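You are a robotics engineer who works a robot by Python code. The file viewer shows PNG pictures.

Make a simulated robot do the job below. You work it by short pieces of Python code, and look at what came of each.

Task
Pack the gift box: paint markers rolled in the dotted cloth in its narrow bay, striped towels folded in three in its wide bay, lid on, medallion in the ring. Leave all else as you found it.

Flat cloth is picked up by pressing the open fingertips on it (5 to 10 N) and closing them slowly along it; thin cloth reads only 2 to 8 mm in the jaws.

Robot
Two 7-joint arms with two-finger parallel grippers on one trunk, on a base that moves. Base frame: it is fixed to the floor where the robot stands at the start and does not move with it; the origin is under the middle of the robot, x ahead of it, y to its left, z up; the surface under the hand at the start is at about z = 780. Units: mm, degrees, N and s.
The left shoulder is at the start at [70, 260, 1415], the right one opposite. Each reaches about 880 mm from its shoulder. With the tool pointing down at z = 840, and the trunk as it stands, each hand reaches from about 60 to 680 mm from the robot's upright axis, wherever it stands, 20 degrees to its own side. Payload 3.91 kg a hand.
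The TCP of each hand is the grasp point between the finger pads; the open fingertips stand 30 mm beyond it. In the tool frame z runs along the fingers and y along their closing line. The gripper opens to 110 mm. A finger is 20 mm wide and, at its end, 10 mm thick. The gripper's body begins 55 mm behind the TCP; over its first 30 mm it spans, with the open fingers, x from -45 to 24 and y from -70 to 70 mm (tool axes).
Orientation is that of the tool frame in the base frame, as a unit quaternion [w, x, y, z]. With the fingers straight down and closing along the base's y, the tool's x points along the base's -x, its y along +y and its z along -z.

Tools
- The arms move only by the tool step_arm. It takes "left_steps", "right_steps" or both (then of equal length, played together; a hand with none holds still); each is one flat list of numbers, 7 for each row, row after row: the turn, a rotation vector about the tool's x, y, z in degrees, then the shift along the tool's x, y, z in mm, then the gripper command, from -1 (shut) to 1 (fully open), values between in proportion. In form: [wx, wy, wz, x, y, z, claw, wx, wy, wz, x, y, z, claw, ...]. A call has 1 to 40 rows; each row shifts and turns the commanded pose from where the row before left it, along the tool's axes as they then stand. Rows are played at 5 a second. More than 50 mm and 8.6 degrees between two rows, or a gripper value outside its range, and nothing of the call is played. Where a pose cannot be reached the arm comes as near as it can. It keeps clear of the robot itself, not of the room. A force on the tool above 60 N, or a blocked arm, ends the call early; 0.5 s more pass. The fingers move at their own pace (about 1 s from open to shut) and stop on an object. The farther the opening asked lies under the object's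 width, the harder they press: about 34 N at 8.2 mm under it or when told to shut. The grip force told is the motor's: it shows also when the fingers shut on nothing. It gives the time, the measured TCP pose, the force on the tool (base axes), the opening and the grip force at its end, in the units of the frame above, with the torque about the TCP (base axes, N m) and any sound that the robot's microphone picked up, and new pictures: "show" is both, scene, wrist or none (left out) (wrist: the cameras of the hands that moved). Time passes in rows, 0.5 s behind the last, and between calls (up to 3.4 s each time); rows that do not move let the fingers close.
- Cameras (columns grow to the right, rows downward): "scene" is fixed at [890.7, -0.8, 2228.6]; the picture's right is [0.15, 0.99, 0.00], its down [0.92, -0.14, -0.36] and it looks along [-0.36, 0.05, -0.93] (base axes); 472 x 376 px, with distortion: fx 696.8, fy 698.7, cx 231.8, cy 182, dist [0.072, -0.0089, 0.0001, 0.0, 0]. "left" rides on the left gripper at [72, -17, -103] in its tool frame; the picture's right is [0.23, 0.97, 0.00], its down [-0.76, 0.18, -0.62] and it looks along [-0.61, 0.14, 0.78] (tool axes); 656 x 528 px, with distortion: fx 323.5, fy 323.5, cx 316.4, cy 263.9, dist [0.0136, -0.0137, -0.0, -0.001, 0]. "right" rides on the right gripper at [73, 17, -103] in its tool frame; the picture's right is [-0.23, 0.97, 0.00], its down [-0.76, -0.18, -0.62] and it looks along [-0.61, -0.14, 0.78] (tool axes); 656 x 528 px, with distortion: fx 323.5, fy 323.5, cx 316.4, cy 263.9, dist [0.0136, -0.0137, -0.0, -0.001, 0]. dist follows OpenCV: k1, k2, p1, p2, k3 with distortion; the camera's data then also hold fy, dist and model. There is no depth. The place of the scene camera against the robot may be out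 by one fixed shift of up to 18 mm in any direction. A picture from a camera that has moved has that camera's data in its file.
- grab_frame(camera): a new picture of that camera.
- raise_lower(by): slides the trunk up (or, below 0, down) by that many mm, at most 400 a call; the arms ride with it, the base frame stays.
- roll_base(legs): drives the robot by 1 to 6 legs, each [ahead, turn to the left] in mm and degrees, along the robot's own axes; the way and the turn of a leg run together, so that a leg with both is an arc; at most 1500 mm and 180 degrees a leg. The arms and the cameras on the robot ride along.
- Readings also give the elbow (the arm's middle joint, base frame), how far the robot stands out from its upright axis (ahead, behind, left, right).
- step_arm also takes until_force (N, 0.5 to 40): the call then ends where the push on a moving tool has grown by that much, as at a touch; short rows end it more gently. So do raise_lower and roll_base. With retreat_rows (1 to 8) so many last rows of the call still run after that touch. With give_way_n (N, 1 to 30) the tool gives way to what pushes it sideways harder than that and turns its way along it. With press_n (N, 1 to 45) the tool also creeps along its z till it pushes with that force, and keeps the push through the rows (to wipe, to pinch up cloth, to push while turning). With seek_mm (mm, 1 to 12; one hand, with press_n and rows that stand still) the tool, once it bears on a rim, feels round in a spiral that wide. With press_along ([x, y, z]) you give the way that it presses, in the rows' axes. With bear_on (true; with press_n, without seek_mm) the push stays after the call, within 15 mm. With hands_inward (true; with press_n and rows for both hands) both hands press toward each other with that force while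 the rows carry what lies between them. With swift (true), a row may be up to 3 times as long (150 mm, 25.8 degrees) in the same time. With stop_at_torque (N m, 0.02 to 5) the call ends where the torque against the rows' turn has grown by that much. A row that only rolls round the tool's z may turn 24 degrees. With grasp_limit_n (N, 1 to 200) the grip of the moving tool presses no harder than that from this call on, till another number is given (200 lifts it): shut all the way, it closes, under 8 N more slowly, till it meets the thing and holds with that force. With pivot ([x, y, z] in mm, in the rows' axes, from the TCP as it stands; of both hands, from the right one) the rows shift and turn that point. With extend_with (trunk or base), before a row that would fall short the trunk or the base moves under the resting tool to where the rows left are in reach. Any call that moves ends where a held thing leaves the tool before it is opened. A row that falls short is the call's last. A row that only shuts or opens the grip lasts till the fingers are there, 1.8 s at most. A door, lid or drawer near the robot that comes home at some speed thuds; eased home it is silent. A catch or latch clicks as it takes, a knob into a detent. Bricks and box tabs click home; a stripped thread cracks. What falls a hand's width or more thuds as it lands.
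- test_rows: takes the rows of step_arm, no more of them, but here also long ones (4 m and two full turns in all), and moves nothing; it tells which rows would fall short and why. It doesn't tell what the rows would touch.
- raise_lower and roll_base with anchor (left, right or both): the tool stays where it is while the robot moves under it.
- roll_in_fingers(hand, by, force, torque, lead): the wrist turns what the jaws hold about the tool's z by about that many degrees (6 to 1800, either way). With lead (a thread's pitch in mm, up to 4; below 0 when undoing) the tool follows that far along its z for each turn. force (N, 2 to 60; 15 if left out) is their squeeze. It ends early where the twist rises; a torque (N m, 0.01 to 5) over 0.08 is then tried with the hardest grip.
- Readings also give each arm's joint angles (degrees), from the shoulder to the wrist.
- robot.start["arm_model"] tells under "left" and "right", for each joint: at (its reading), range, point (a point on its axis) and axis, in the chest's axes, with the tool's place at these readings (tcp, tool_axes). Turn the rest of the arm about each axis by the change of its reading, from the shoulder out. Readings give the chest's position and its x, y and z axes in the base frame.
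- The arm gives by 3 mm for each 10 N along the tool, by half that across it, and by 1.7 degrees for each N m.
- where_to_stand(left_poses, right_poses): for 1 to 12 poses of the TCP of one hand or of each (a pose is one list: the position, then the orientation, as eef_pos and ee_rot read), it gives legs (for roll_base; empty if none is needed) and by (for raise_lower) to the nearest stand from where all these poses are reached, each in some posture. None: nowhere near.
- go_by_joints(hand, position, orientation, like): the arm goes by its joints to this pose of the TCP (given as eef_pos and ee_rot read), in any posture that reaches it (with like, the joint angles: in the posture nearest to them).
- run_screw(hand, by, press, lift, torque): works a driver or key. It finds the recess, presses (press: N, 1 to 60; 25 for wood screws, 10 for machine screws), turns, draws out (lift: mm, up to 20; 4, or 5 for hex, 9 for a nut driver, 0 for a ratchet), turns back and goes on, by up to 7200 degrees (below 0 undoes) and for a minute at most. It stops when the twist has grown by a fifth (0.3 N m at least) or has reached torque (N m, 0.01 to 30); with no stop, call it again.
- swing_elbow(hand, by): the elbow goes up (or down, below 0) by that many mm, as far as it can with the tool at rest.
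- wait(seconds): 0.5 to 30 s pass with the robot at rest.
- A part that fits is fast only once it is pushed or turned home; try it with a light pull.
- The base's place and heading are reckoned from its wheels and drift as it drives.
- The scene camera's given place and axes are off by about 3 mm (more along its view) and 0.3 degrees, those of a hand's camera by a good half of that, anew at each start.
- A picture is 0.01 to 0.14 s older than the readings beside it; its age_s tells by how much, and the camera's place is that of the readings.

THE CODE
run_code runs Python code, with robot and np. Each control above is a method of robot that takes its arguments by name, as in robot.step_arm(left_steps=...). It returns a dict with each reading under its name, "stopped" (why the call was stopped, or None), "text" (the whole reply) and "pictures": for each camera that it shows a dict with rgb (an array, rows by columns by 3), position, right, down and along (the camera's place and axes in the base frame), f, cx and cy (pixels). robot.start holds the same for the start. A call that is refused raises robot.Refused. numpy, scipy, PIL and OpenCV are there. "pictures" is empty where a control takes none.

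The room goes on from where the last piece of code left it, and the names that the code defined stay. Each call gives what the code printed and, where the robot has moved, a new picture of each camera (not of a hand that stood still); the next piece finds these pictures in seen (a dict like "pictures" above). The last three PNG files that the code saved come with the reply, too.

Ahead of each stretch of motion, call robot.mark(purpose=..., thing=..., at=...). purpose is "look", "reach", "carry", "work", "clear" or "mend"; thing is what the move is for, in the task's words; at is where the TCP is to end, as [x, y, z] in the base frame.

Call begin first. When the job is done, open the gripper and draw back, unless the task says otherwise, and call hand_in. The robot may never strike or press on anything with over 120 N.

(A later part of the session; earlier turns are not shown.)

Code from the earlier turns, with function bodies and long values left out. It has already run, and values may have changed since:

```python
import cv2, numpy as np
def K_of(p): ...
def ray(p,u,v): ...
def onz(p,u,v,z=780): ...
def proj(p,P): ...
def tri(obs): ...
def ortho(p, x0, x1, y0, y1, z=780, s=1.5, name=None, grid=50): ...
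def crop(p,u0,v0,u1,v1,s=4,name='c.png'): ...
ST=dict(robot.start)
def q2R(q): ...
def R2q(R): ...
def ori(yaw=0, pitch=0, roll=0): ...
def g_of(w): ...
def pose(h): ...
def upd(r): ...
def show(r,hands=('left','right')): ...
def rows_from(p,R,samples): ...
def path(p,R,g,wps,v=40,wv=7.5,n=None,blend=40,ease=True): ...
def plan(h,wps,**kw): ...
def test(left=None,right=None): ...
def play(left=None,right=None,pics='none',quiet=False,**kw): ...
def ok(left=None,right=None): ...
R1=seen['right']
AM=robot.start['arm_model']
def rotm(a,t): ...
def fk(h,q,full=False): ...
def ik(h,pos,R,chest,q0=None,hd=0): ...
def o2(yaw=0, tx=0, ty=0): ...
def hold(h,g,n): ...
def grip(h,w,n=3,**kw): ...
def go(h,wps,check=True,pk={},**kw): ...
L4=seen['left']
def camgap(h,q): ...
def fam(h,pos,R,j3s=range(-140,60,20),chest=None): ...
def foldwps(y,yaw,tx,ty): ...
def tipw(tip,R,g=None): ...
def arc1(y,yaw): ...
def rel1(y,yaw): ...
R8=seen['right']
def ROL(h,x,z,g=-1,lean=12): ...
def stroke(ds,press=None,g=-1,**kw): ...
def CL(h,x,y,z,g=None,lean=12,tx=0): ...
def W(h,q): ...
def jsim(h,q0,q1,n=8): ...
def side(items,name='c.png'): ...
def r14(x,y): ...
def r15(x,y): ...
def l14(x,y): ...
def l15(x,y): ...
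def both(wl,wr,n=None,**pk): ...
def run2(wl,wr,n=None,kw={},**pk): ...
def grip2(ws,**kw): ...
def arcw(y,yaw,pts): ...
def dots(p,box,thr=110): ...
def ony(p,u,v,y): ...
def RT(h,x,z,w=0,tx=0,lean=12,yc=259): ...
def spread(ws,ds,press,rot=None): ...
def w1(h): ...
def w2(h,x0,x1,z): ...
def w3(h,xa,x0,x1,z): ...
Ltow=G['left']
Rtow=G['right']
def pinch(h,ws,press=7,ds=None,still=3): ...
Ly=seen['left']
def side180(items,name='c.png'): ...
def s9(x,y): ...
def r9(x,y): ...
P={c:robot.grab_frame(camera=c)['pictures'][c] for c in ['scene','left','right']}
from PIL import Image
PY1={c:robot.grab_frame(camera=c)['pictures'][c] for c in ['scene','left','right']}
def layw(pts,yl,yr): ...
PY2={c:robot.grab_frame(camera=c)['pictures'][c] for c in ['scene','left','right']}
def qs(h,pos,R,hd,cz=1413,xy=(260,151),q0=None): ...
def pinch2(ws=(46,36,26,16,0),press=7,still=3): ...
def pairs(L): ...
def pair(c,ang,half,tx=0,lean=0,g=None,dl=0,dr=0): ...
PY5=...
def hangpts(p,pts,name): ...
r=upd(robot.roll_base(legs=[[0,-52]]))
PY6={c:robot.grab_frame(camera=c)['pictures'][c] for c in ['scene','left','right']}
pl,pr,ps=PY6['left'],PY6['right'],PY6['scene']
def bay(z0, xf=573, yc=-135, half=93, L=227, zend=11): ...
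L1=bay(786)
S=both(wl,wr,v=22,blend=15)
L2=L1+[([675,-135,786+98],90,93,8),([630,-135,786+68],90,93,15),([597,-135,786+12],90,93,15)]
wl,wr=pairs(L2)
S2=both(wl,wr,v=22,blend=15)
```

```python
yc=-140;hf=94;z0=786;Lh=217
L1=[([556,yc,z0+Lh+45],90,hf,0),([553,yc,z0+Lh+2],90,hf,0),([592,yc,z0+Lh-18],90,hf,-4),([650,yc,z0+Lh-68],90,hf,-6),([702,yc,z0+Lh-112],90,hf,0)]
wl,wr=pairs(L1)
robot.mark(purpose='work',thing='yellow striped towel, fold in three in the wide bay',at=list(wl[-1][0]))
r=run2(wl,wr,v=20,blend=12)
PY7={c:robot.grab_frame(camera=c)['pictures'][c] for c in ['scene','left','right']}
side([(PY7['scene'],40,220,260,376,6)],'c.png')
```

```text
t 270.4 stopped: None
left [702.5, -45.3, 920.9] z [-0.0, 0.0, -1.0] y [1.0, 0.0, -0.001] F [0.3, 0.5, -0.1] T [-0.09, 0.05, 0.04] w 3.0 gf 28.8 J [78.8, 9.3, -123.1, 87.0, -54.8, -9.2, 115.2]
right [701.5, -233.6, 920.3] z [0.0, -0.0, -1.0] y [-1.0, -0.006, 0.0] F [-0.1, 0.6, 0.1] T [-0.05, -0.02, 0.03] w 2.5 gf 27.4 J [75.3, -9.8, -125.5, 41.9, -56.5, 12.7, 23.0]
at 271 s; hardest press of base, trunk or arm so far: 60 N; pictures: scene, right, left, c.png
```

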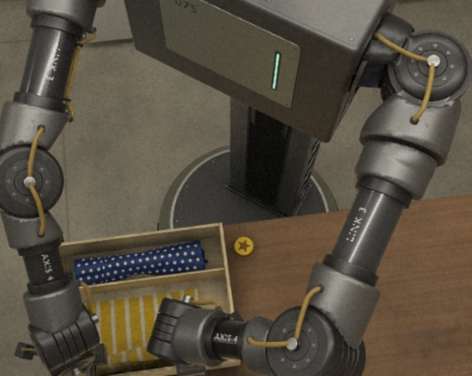

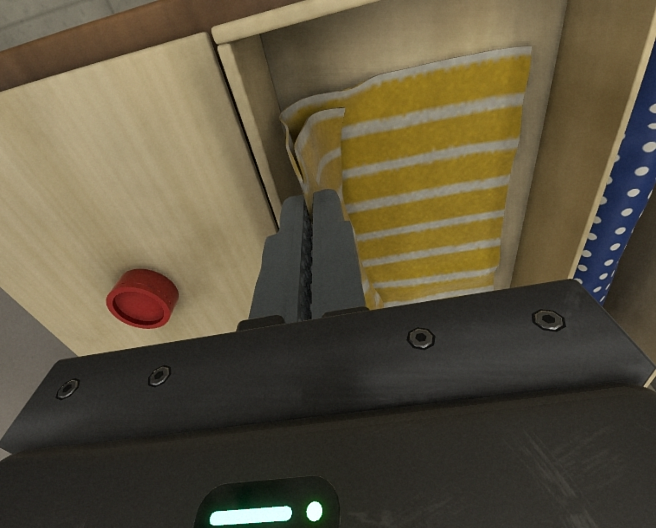

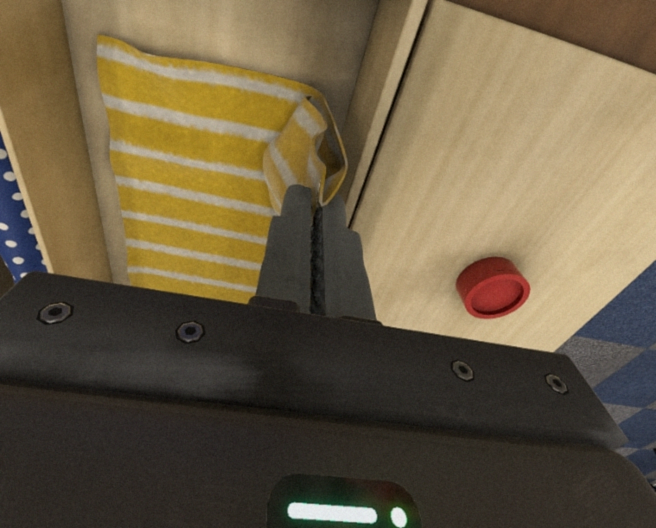

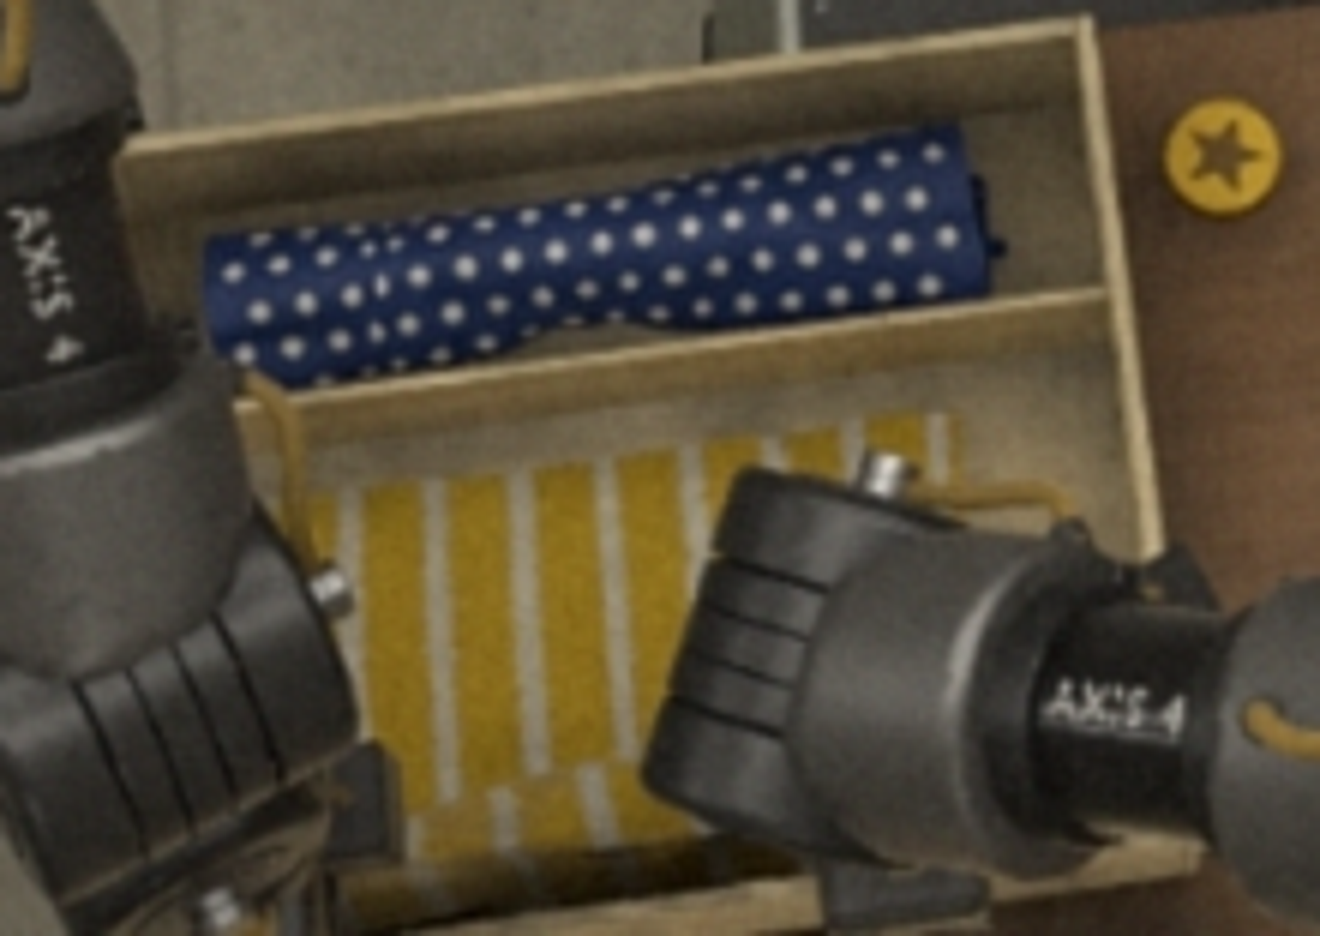

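```python
pl,pr=PY7['left'],PY7['right']
print('R',[onz(pr,*uv,788).round(1) for uv in[(531,46),(518,140),(499,260),(345,92),(282,110)]])
print('L',[onz(pl,*uv,788).round(1) for uv in[(98,38),(110,160),(128,280),(310,88)]])
print('div R',[onz(pr,*uv,786).round(1) for uv in[(565,5),(540,140),(513,280)]],'div L',[onz(pl,*uv,786).round(1) for uv in[(65,20),(85,150),(110,275)]])
a=ortho(pr,530,740,-320,-60,788,2.5);b=ortho(pl,530,740,-200,60,788,2.5)
Image.fromarray(np.hstack([a,b])).save('c.png')
```

```text
R [array([ 562.2, -258.6,  788. ]), array([ 561.5, -201. ,  788. ]), array([561.9, -90.2, 788. ]), array([ 676.5, -258.8,  788. ]), array([ 719.7, -257.5,  788. ])]
L [array([561.6, -16.5, 788. ]), array([557.3, -94. , 788. ]), array([ 555.8, -215. ,  788. ]), array([690.8, -13.7, 788. ])]
div R [array([ 544.9, -275.2,  786. ]), array([ 545. , -196.6,  786. ]), array([544.6, -59.4, 786. ])] div L [array([542.9, -11.7, 786. ]), array([539.6, -91.3, 786. ]), array([ 538.8, -214.3,  786. ])]
at 271 s; hardest press of base, trunk or arm so far: 60 N; pictures: c.png
```

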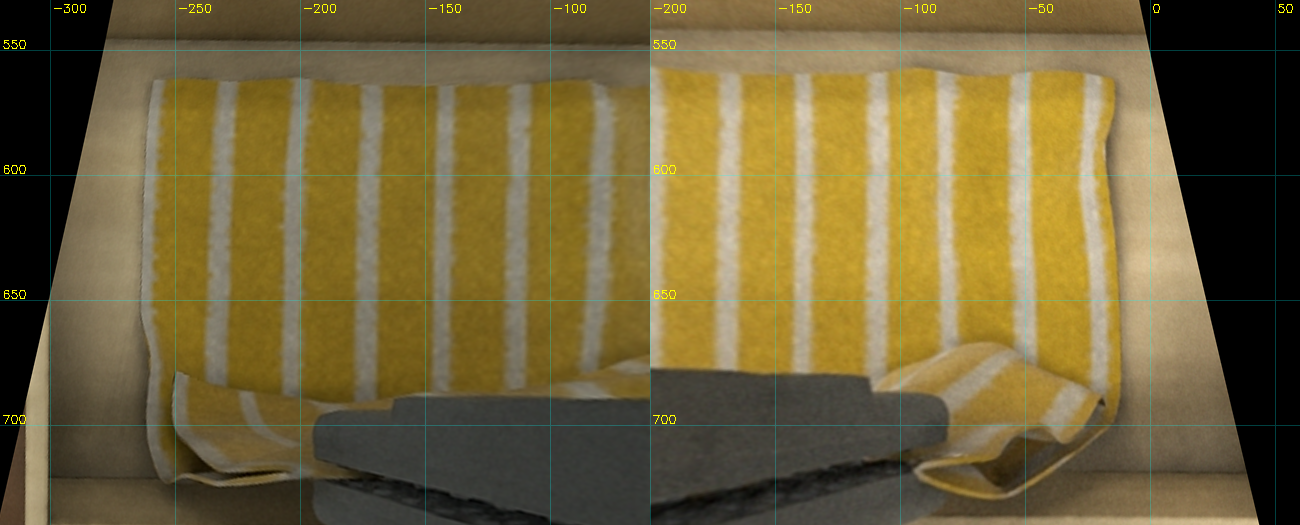

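```python
L2=[([690,yc,879],90,hf,3),([661,yc,877],90,hf,8),([631,yc,865],90,hf,10),([607,yc,843],90,hf,8),([592,yc,816],90,hf,5),([587,yc,798],90,hf,4)]
wl,wr=pairs(L2)
r=run2(wl,wr,v=18,blend=10)
PY8={c:robot.grab_frame(camera=c)['pictures'][c] for c in ['scene','left','right']}
side([(PY8['scene'],40,220,260,376,6)],'c.png')
```

```text
t 273.4 stopped: None
left [583.7, -46.6, 828.6] z [0.07, -0.0, -1.0] y [0.997, 0.002, 0.075] F [0.4, -1.0, 1.6] T [0.01, 0.03, 0.03] w 3.0 gf 28.2 J [63.3, -2.7, -124.4, 80.8, -55.8, -25.2, 122.8]
right [584.3, -233.3, 829.2] z [0.07, 0.0, -1.0] y [-0.997, 0.006, -0.072] F [0.1, 1.2, 2.5] T [-0.01, -0.07, 0.02] w 2.5 gf 27.0 J [67.0, 7.8, -123.3, 69.4, -44.9, -11.4, 27.4]
at 273 s; hardest press of base, trunk or arm so far: 60 N; pictures: scene, right, left, c.png
```

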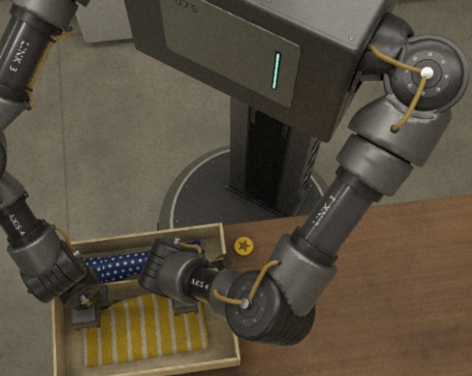

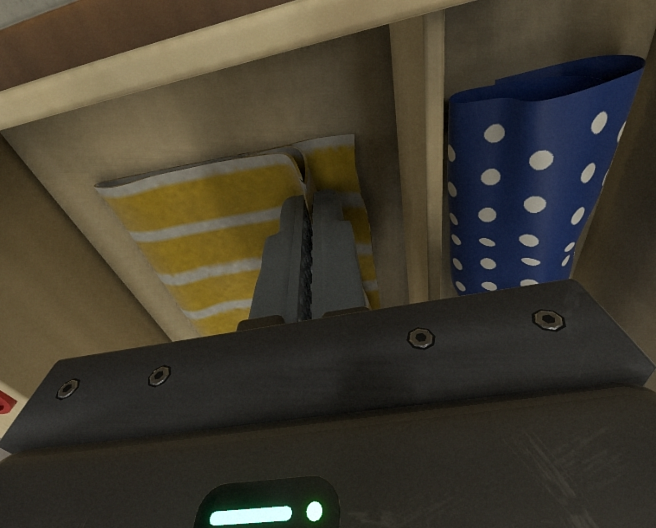

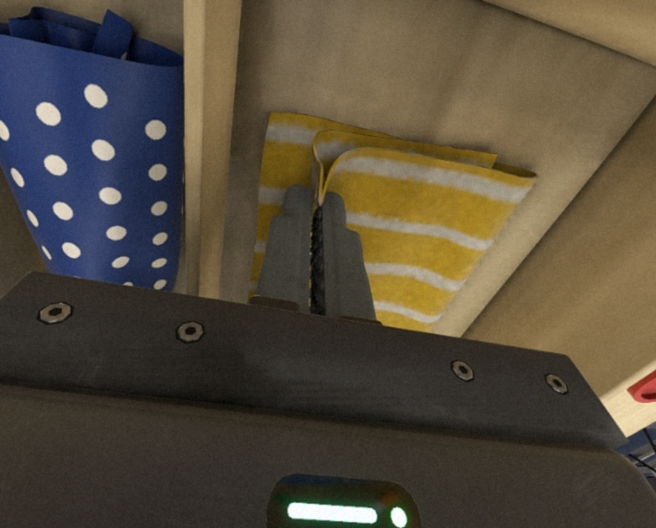

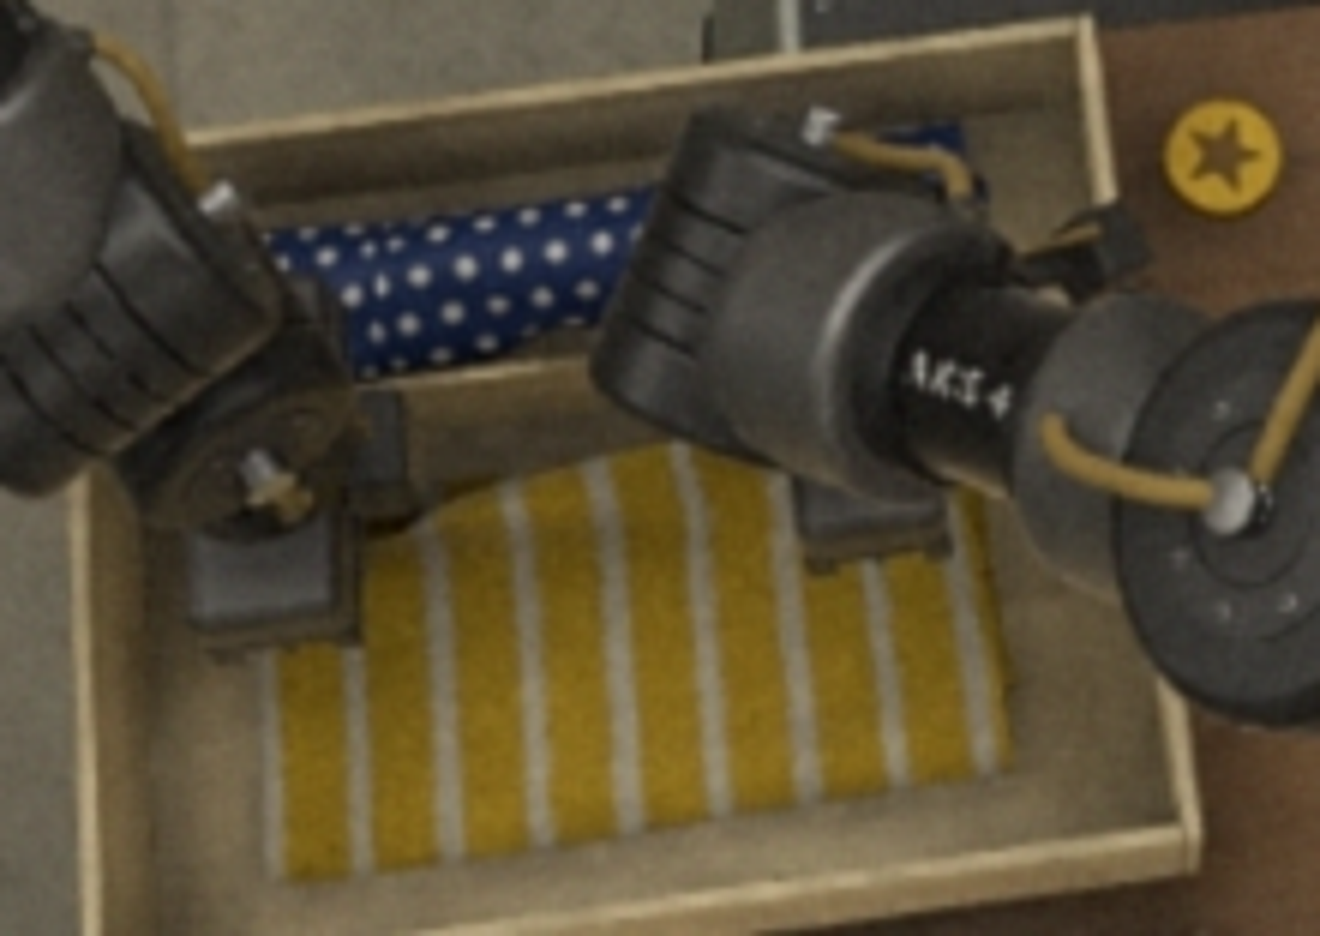

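```python
robot.mark(purpose='clear',thing='yellow striped towel',at=[595,-46,960])
w0=pair([586,yc,802],90,hf,4,0,g_of(24))
wl,wr=pairs([([584,yc,835],90,hf,2,0,g_of(24)),([588,yc,880],90,hf,0,0,g_of(34)),([600,yc,930],90,hf,0,0,g_of(56))])
Sl=plan('left',[w0[0]],n=2,ease=False);Sr=plan('right',[w0[1]],n=2,ease=False)
Sl+=[Sl[-1]];Sr+=[Sr[-1]]
Sl+=path(*Sl[-1],wl,n=7);Sr+=path(*Sr[-1],wr,n=7)
print(ok(Sl,Sr));r=play(Sl,Sr)
PY9={c:robot.grab_frame(camera=c)['pictures'][c] for c in ['scene','left','right']}
side([(PY9['scene'],40,220,260,376,6)],'c.png')
```

```text
every row is in reach
t 275.9 stopped: None
left [600.9, -46.3, 959.5] z [-0.0, 0.0, -1.0] y [1.0, 0.0, -0.004] F [0.4, 0.1, -0.3] T [-0.03, 0.06, -0.01] w 55.9 gf 0.0 J [77.2, 4.0, -114.7, 101.4, -67.1, -17.2, 133.7]
right [600.6, -234.2, 959.6] z [-0.0, -0.0, -1.0] y [-1.0, 0.0, 0.001] F [-0.6, 0.5, 0.3] T [-0.08, -0.1, 0.0] w 55.4 gf 0.0 J [81.8, 9.0, -118.5, 84.2, -59.8, -5.3, 38.8]
at 276 s; hardest press of base, trunk or arm so far: 60 N; pictures: scene, right, left, c.png
```

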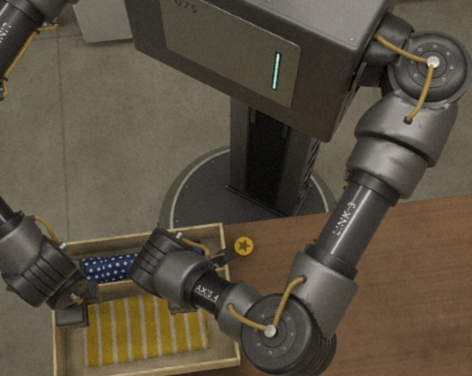

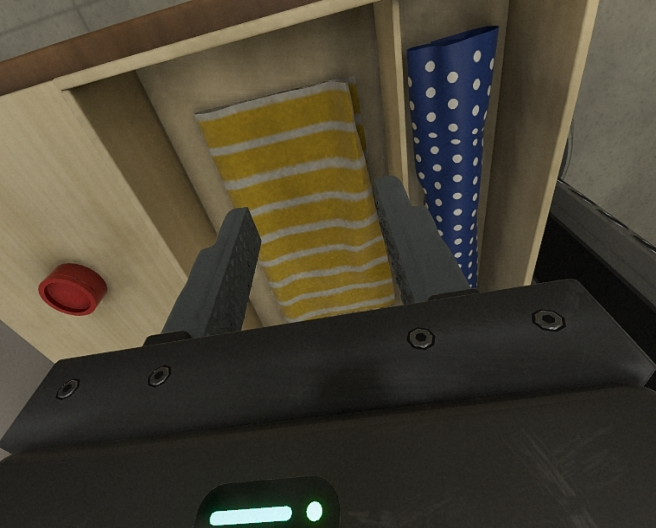

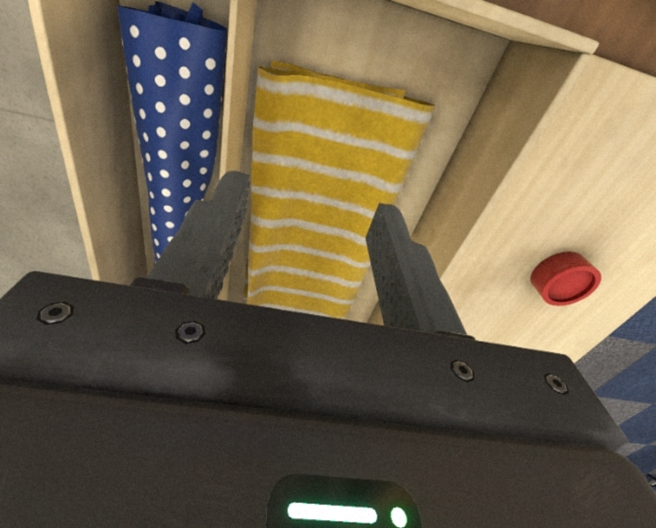

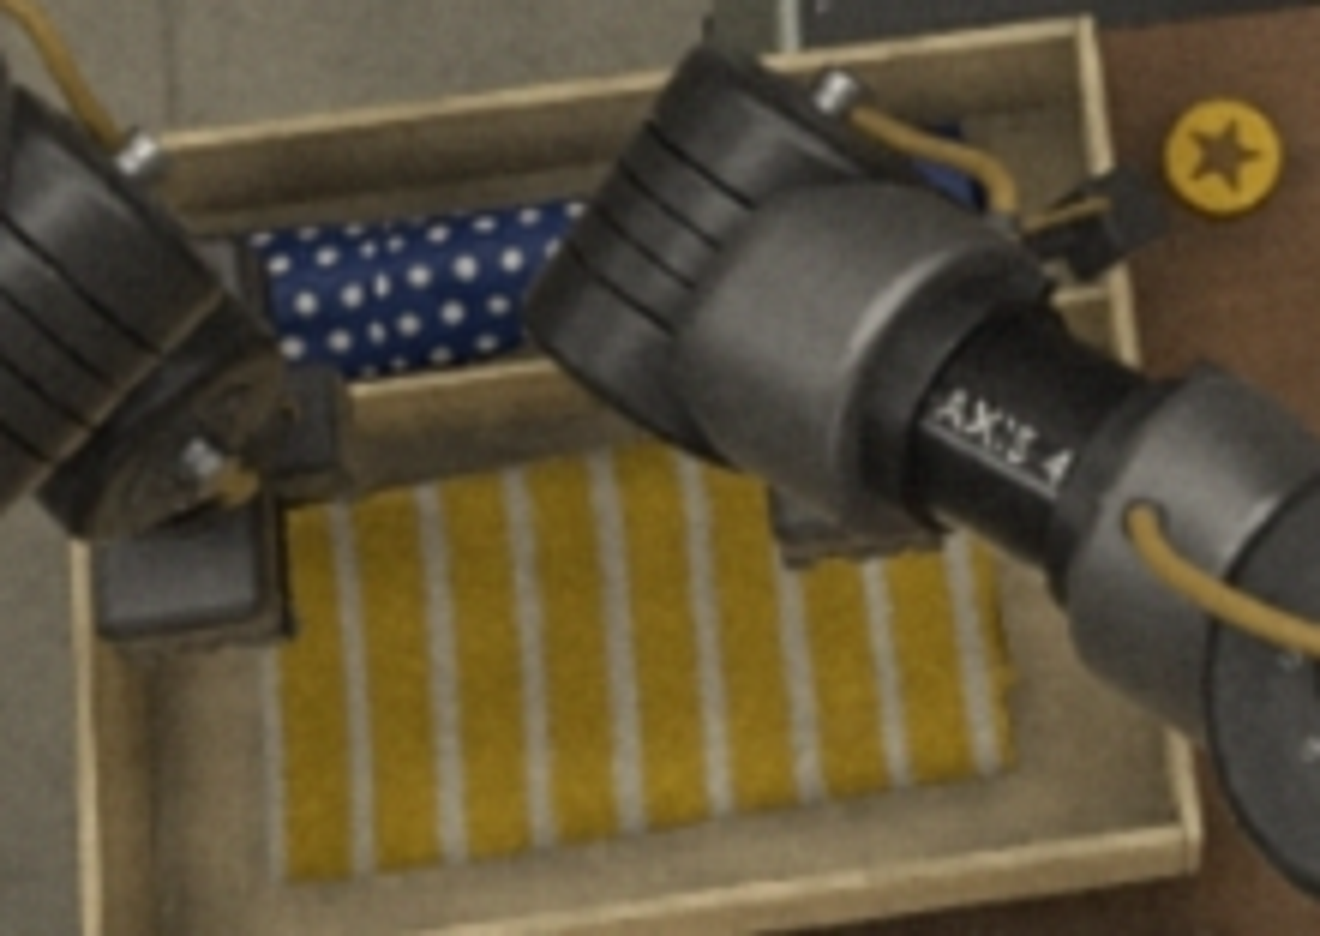

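```python
print([onz(PY9['right'],*uv,795).round(1) for uv in[(195,114),(350,82)]],[onz(PY9['left'],*uv,795).round(1) for uv in[(258,68),(434,105)]])
cands={'R1':R1,'Ltow':Ltow,'Rtow':Rtow,'L4':L4,'R8':R8,'Ly':Ly,'PY1r':PY1['right'],'PY5r':PY5['right'],'PY6l':PY6['left'],'PY6r':PY6['right']}
ims=[]
for k,p in cands.items():
    uv=proj(p,[[790,88,790],[1010,88,790],[790,265,790],[1010,265,790]])
    print(k,np.round(p['position']),np.round(uv).tolist())
    im=ortho(p,760,1040,50,300,795,1.5);cv2.putText(im,k,(150,30),0,0.7,(255,255,255),2);ims.append(im)
Image.fromarray(np.vstack([np.hstack(ims[:5]),np.hstack(ims[5:])])).save('c.png')
```

```text
[array([ 689.1, -263.8,  795. ]), array([ 569.1, -258.3,  795. ])] [array([550.9, -16.2, 795. ]), array([683.3,  -9.8, 795. ])]
R1 [ 455.  -41. 1223.] [[359.0, 73.0], [341.0, 169.0], [472.0, 69.0], [422.0, 164.0]]
Ltow [ 663.  474. 1037.] [[73.0, 298.0], [221.0, 342.0], [170.0, 219.0], [305.0, 295.0]]
Rtow [ 654.  127. 1032.] [[69.0, -12.0], [-174.0, 100.0], [205.0, 237.0], [2.0, 279.0]]
L4 [768. 584. 947.] [[224.0, 476.0], [379.0, 492.0], [244.0, 412.0], [444.0, 439.0]]
R8 [664. 109. 983.] [[46.0, 28.0], [-211.0, 154.0], [207.0, 290.0], [-19.0, 333.0]]
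Ly [724. 394. 931.] [[-222.0, 187.0], [-19.0, 397.0], [36.0, 169.0], [174.0, 398.0]]
PY1r [ 684.   53. 1222.] [[345.0, -120.0], [159.0, -52.0], [372.0, 79.0], [231.0, 98.0]]
PY5r [ 787.  150. 1250.] [[351.0, -57.0], [156.0, -246.0], [256.0, 93.0], [74.0, -56.0]]
PY6l [ 584.   67. 1250.] [[498.0, 23.0], [660.0, 66.0], [579.0, -191.0], [728.0, -81.0]]
PY6r [ 583. -264. 1250.] [[250.0, 275.0], [143.0, 295.0], [279.0, 334.0], [186.0, 349.0]]
at 276 s; hardest press of base, trunk or arm so far: 60 N; pictures: c.png
```

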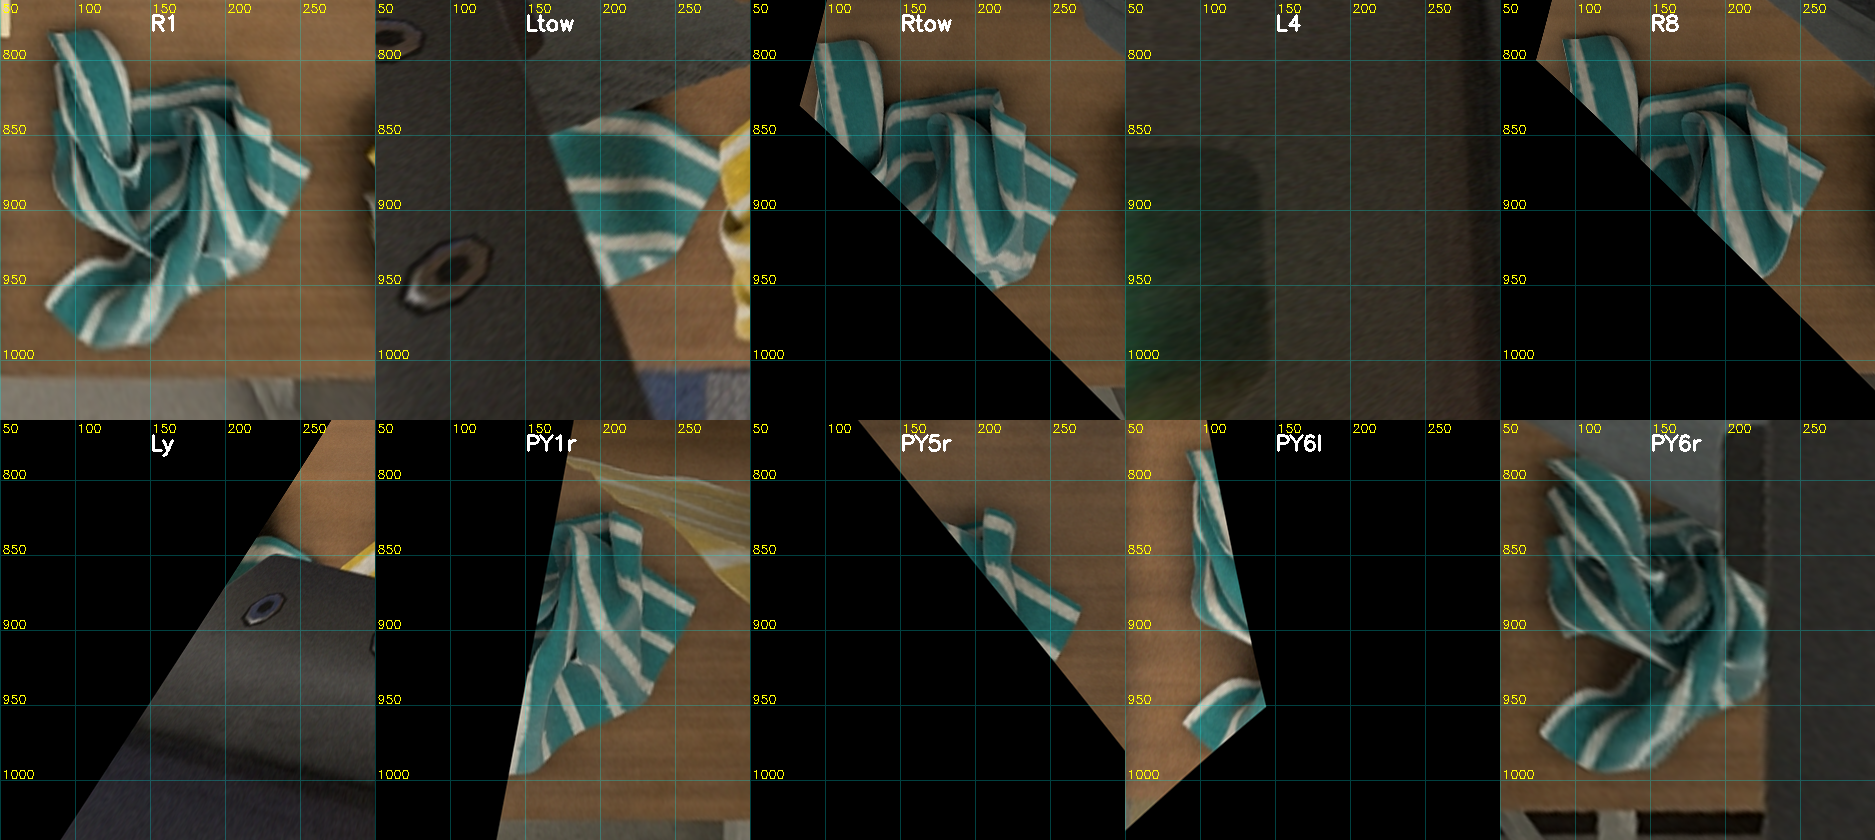

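```python
side([(P['scene'],150,90,350,240,4),(PY2['right'],350,0,656,200,3)],'c.png')
side([(R1,330,50,480,180,6),(PY6['right'],140,260,270,345,7)],'d.png')
print(robot.start.keys())
for k in robot.start:
    if k not in('pictures','arm_model','text'): print(k,robot.start[k])
m=AM['right'];print(m['point'],m['tcp'])
```

```text
dict_keys(['stopped', 'text', 'clock', 'left_eef_pos', 'left_ee_rot', 'left_wrist_force', 'left_torque', 'left_width', 'left_grip_force', 'left_joint angles', 'left_elbow', 'right_eef_pos', 'right_ee_rot', 'right_wrist_force', 'right_torque', 'right_width', 'right_grip_force', 'right_joint angles', 'right_elbow', 'trunk travel left (down, up)', 'robot x, y, heading', 'stands out', 'chest position', 'chest axes', 'pictures', 'arm_model'])
stopped None
clock 0.0
left_eef_pos [499.3, 338.1, 896.5]
left_ee_rot [0.0, 0.0, 1.0, 0.0]
left_wrist_force [0.0, 0.0, 0.0]
left_torque [0.0, 0.0, 0.0]
left_width 109.9
left_grip_force 0.0
left_joint angles [14.8, 1.8, 12.8, 86.2, -8.0, -101.2, -5.0]
left_elbow [196.0, 279.0, 1058.0]
right_eef_pos [479.1, -72.8, 964.2]
right_ee_rot [0.0, -0.003, 1.0, -0.001]
right_wrist_force [0.0, 0.0, 0.0]
right_torque [0.0, 0.0, 0.0]
right_width 109.9
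right_grip_force 0.1
right_joint angles [17.5, -6.9, -25.2, 93.2, 3.4, -112.0, 22.6]
right_elbow [210.0, -201.0, 1067.0]
trunk travel left (down, up) [-925.0, 15.0]
robot x, y, heading [-0.4, 3.5, -0.1]
stands out [540.0, 280.0, 410.0, 320.0]
chest position [0.2, 0.1, 1415.4]
chest axes [[1.0, 0.0, -0.0001], [0.0, 1.0, -0.0001], [0.0001, 0.0001, 1.0]]
[[69.8, -187.9, 0.1], [69.8, -260.3, 0.1], [103.8, -246.5, -107.4], [209.4, -201.4, -348.1], [412.6, -100.6, -290.1], [478.8, -72.6, -261.0], [478.8, -72.7, -316.0]] [478.8, -73.0, -451.0]
at 276 s; hardest press of base, trunk or arm so far: 60 N; pictures: c.png, d.png
```

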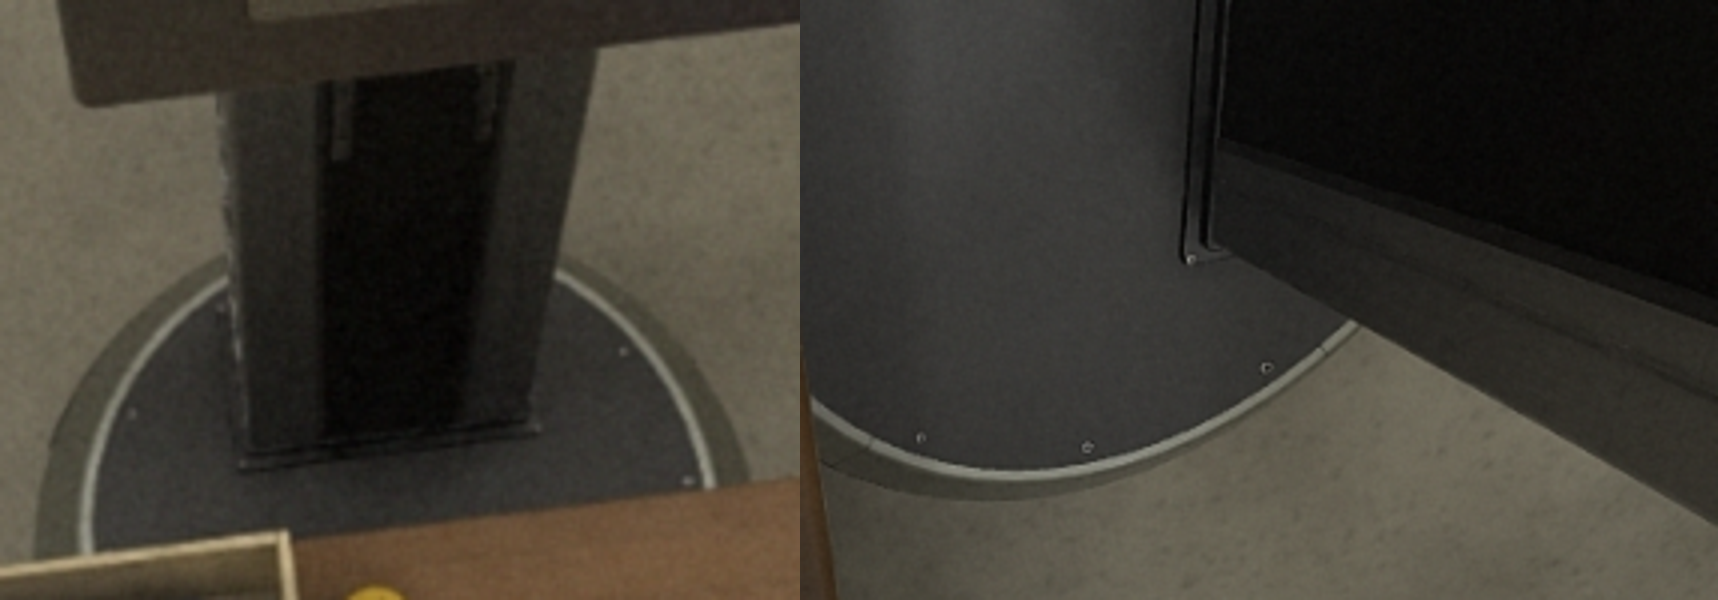

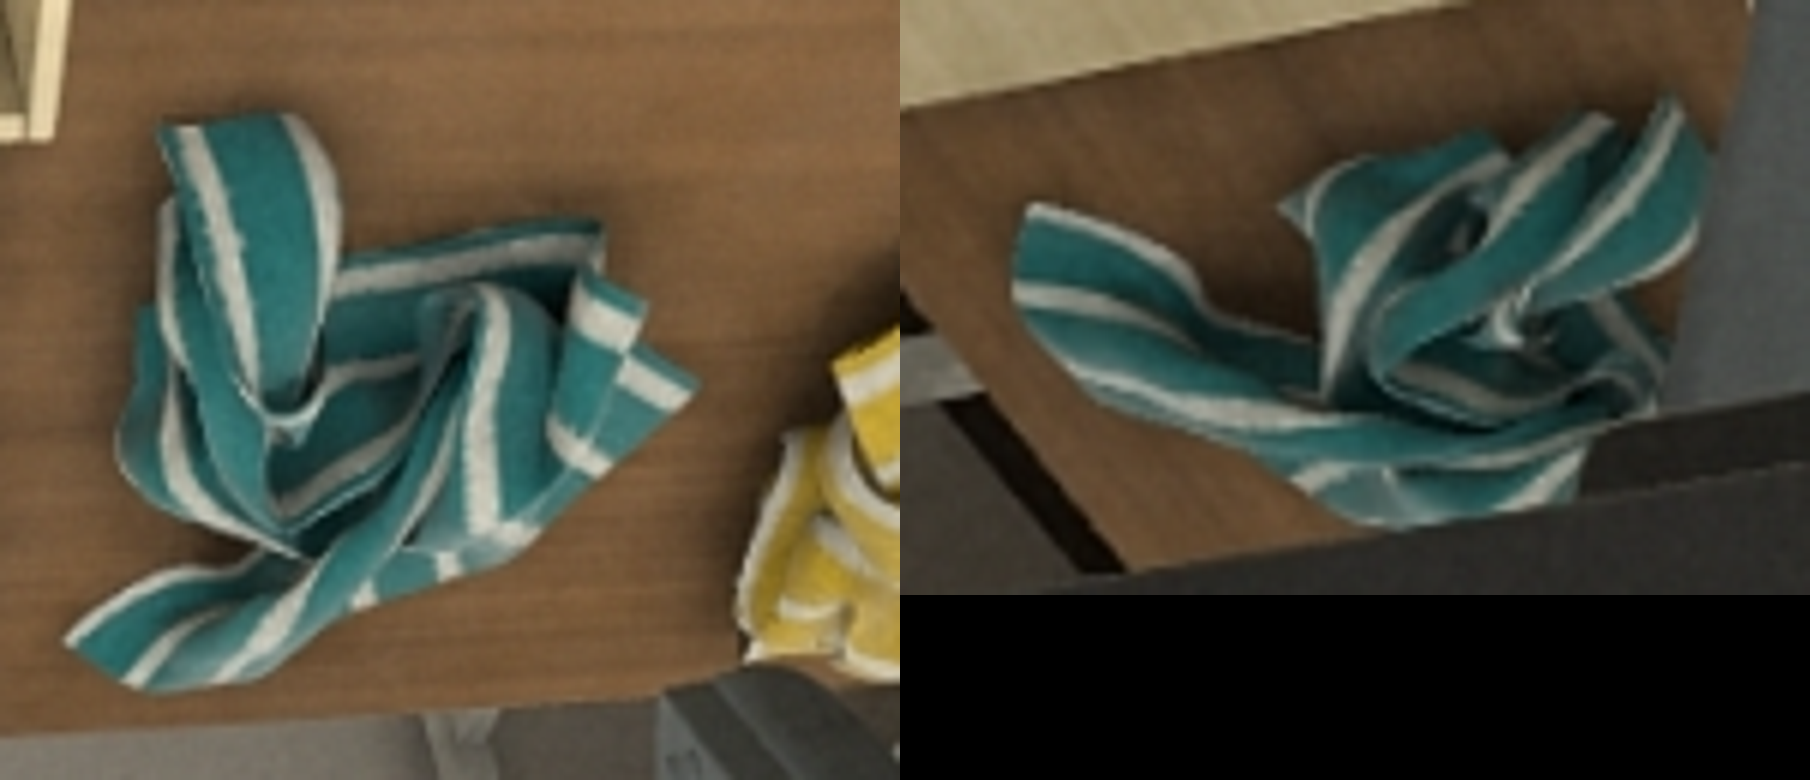

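```python
print('column',tri([(P['scene'],284.5,197.5),(PY2['right'],480,87)]))
print('P3',tri([(R1,340.8,156.7),(PY6['right'],158.6,289),(PY6['left'],632,58)]))
print('P1',tri([(R1,330+157/6,50+128/6),(PY6['right'],140+(1662-900)/7,260+97/7),(PY6['left'],496,19)]))
print('P2',tri([(R1,330+698/6,50+385/6),(PY1['right'],306,89),(PY5['right'],184,41)]))
print(ST['trunk travel left (down, up)'],ST['chest position'])
```

```text
column (array([211.2, 259.8, 270. ]), array([1.6, 1.6]))
P3 (array([978.7,  86.9, 781.6]), array([2.2, 1. , 2.7]))
P1 (array([792. ,  89.3, 783. ]), array([3.5, 2.5, 3.7]))
P2 (array([890. , 274.1, 774.7]), array([1.8, 1.2, 2.7]))
[-925.0, 15.0] [259.9, 151.1, 1415.1]
at 276 s; hardest press of base, trunk or arm so far: 60 N; pictures: none, as the robot has not moved
```

```python
side([(PY1['right'],220,0,350,100,7),(PY5['right'],150,0,280,60,7)],'c.png')
for p in (Rtow,R8,Ltow): print(proj(p,[[888,268,781],[830,220,795],[930,230,790]]).round())
side([(Rtow,60,130,210,290,5),(R8,60,170,210,330,5)],'d.png')
side([(Ltow,150,200,290,300,6)],'e.png')
```

```text
[[115. 254.]
 [134. 206.]
 [ 43. 235.]]
[[107. 305.]
 [127. 261.]
 [ 26. 290.]]
[[245. 254.]
 [176. 262.]
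 [248. 286.]]
at 276 s; hardest press of base, trunk or arm so far: 60 N; pictures: c.png, d.png, e.png
```

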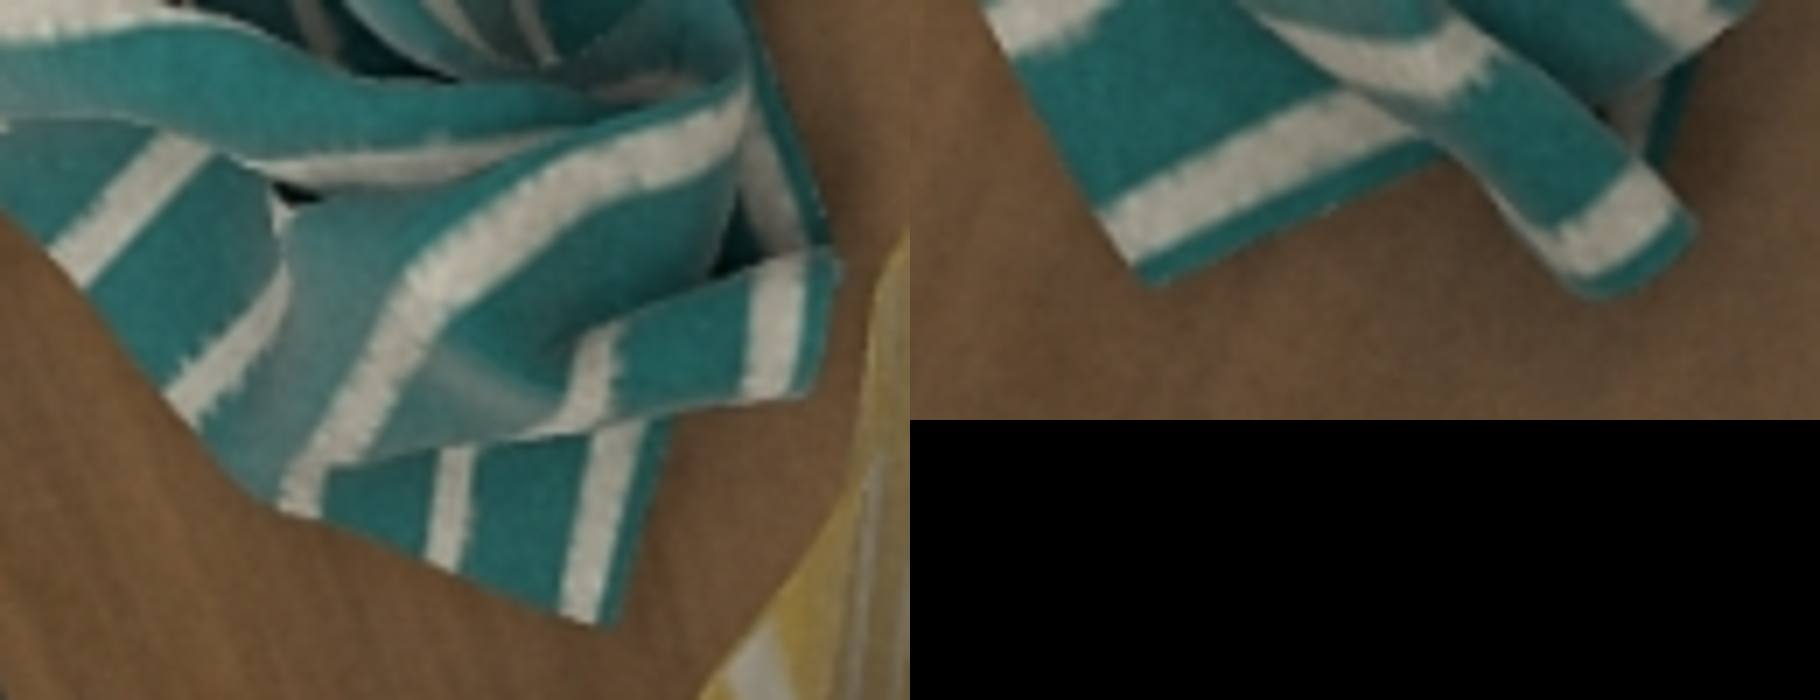

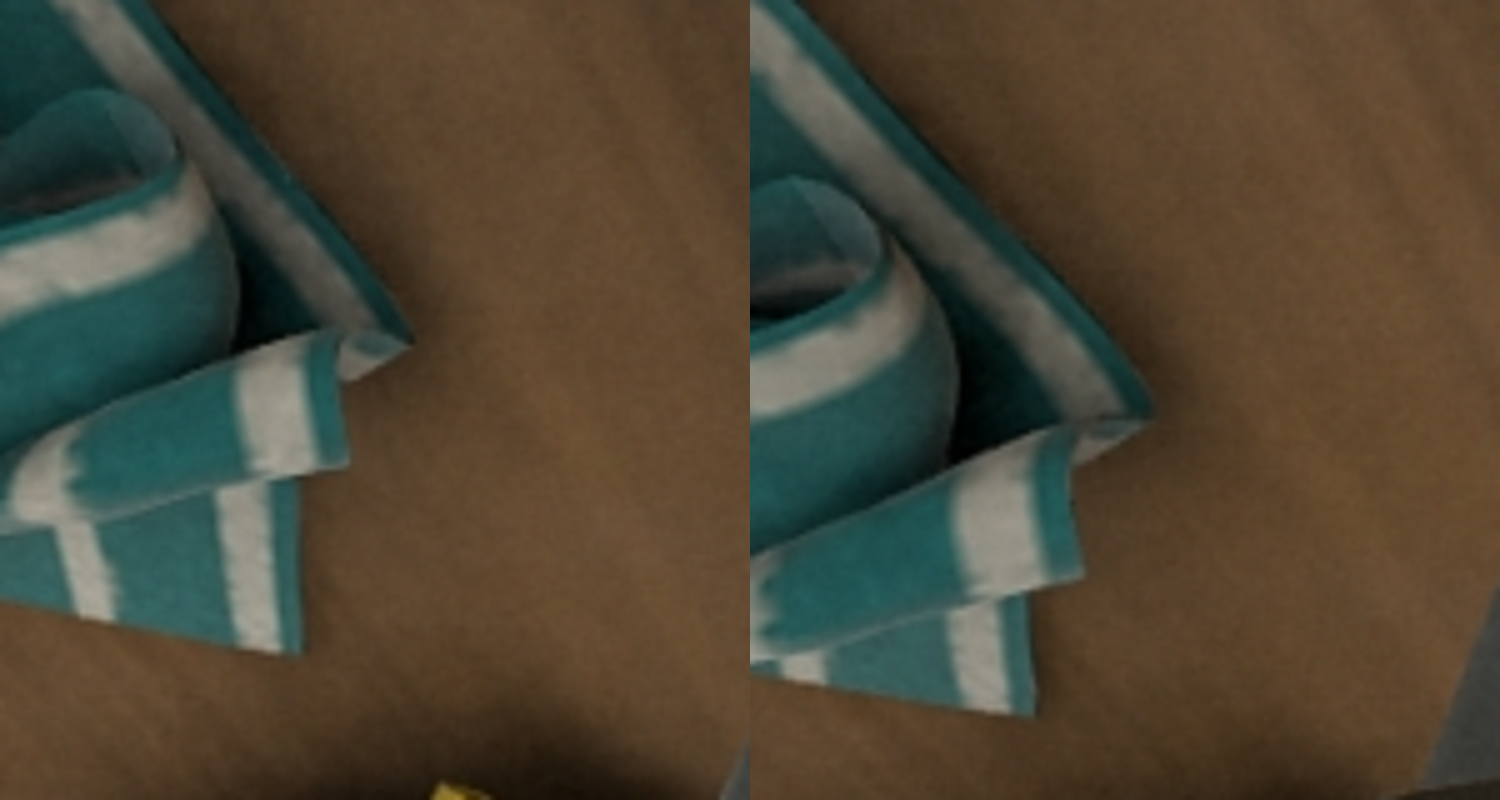

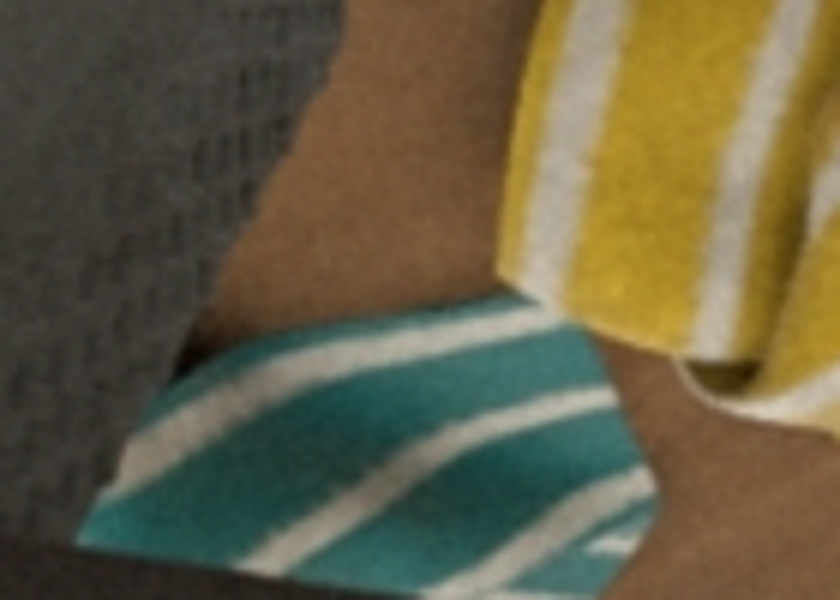

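```python
qL0=[70,10,-120,60,-55,0,60];qR0=[70,0,-120,50,-55,0,50]
for xy,hd in[((352,124),8),((370,124),8),((370,124),15),((385,140),10)]:
  for cz in (1415,1350):
    print(xy,hd,cz)
    print('   P',qs('left',[895,236,811],o2(-80,0,-8),hd,cz,xy,qL0)[:2],qs('right',[975,122,811],o2(90,0,8),hd,cz,xy,qR0)[:2])
    print('   H',qs('left',[610,330,1190],o2(-100,0,-10),hd,cz,xy,[100,20,-105,130,-70,0,110])[:2],qs('right',[610,130,1190],o2(100,0,10),hd,cz,xy,[100,20,-105,130,-70,0,110])[:2])
    print('   E',qs('left',[930,330,815],o2(-135,0,0),hd,cz,xy,qL0)[:2],qs('right',[930,130,815],o2(135,0,0),hd,cz,xy,qR0)[:2])
```

```text
(352, 124) 8 1415
   P ([60, -13, -136, 24, -40, 23, 61], 0.0) ([59, -11, -145, 14, -32, 33, 68], 17.4)
   H ([131, 13, -145, 142, -23, 2, 89], 51.7) ([144, -21, -135, 142, -7, -8, 135], 16.0)
   E ([60, -11, -145, 15, -41, 30, 3], 10.3) ([59, -16, -145, 15, -43, 28, 22], 3.4)
(352, 124) 8 1350
   P ([65, -2, -104, 44, -58, -2, 48], 0.0) ([67, -7, -123, 23, -50, 21, 52], 0.0)
   H ([146, 14, -145, 142, -19, 17, 92], 52.7) ([158, -15, -134, 142, 0, 5, 136], 16.9)
   E ([73, -4, -134, 40, -48, 18, 4], 0.0) ([72, -6, -127, 44, -52, 10, 22], 0.0)
(370, 124) 8 1415
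   P ([58, -8, -111, 29, -51, 4, 44], 0.0) ([59, -12, -145, 14, -33, 33, 68], 5.9)
   H ([130, 12, -145, 142, -23, 3, 90], 66.5) ([142, -21, -130, 142, -11, -8, 139], 24.5)
   E ([62, -9, -143, 22, -41, 26, 4], 0.0) ([61, -12, -131, 24, -49, 15, 16], 0.0)
(370, 124) 8 1350
   P ([65, 1, -105, 52, -57, -5, 54], 0.0) ([68, -2, -114, 36, -52, 9, 53], 0.0)
   H ([147, 13, -145, 142, -19, 18, 92], 67.7) ([159, -17, -131, 142, 0, 6, 139], 25.2)
   E ([73, 0, -127, 47, -51, 10, 3], 0.0) ([72, -3, -124, 51, -53, 5, 24], 0.0)
(370, 124) 15 1415
   P ([59, -21, -145, 20, -37, 28, 64], 6.7) ([62, 3, -120, 33, -42, 12, 57], 0.0)
   H ([133, 4, -145, 142, -17, 1, 88], 38.8) ([143, -21, -134, 142, -9, -6, 143], 47.3)
   E ([60, -17, -145, 15, -42, 27, 0], 22.1) ([64, 3, -123, 46, -48, 2, 22], 0.0)
(370, 124) 15 1350
   P ([64, -12, -105, 33, -59, 0, 42], 0.0) ([68, 12, -110, 53, -51, 1, 59], 0.0)
   H ([148, 6, -145, 142, -13, 15, 90], 39.8) ([159, -16, -133, 142, 0, 9, 143], 48.0)
   E ([69, -15, -137, 25, -50, 24, -2], 0.0) ([73, 8, -121, 63, -53, -1, 30], 0.0)
(385, 140) 10 1415
   P ([57, -11, -109, 29, -52, 1, 43], 0.0) ([61, -1, -122, 30, -43, 13, 54], 0.0)
   H ([132, 4, -145, 142, -17, 2, 94], 68.4) ([141, -21, -129, 142, -13, -6, 142], 49.0)
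   E ([61, -12, -139, 21, -45, 22, 1], 0.0) ([64, -2, -124, 45, -49, 2, 20], 0.0)
(385, 140) 10 1350
   P ([64, -2, -103, 52, -59, -8, 53], 0.0) ([69, 8, -112, 52, -51, 2, 58], 0.0)
   H ([149, 5, -145, 142, -12, 18, 96], 69.5) ([160, -17, -130, 142, 0, 9, 141], 49.5)
   E ([73, -3, -126, 48, -52, 8, 5], 0.0) ([73, 3, -123, 63, -52, 0, 29], 0.0)
at 276 s; hardest press of base, trunk or arm so far: 60 N; pictures: none, as the robot has not moved
```

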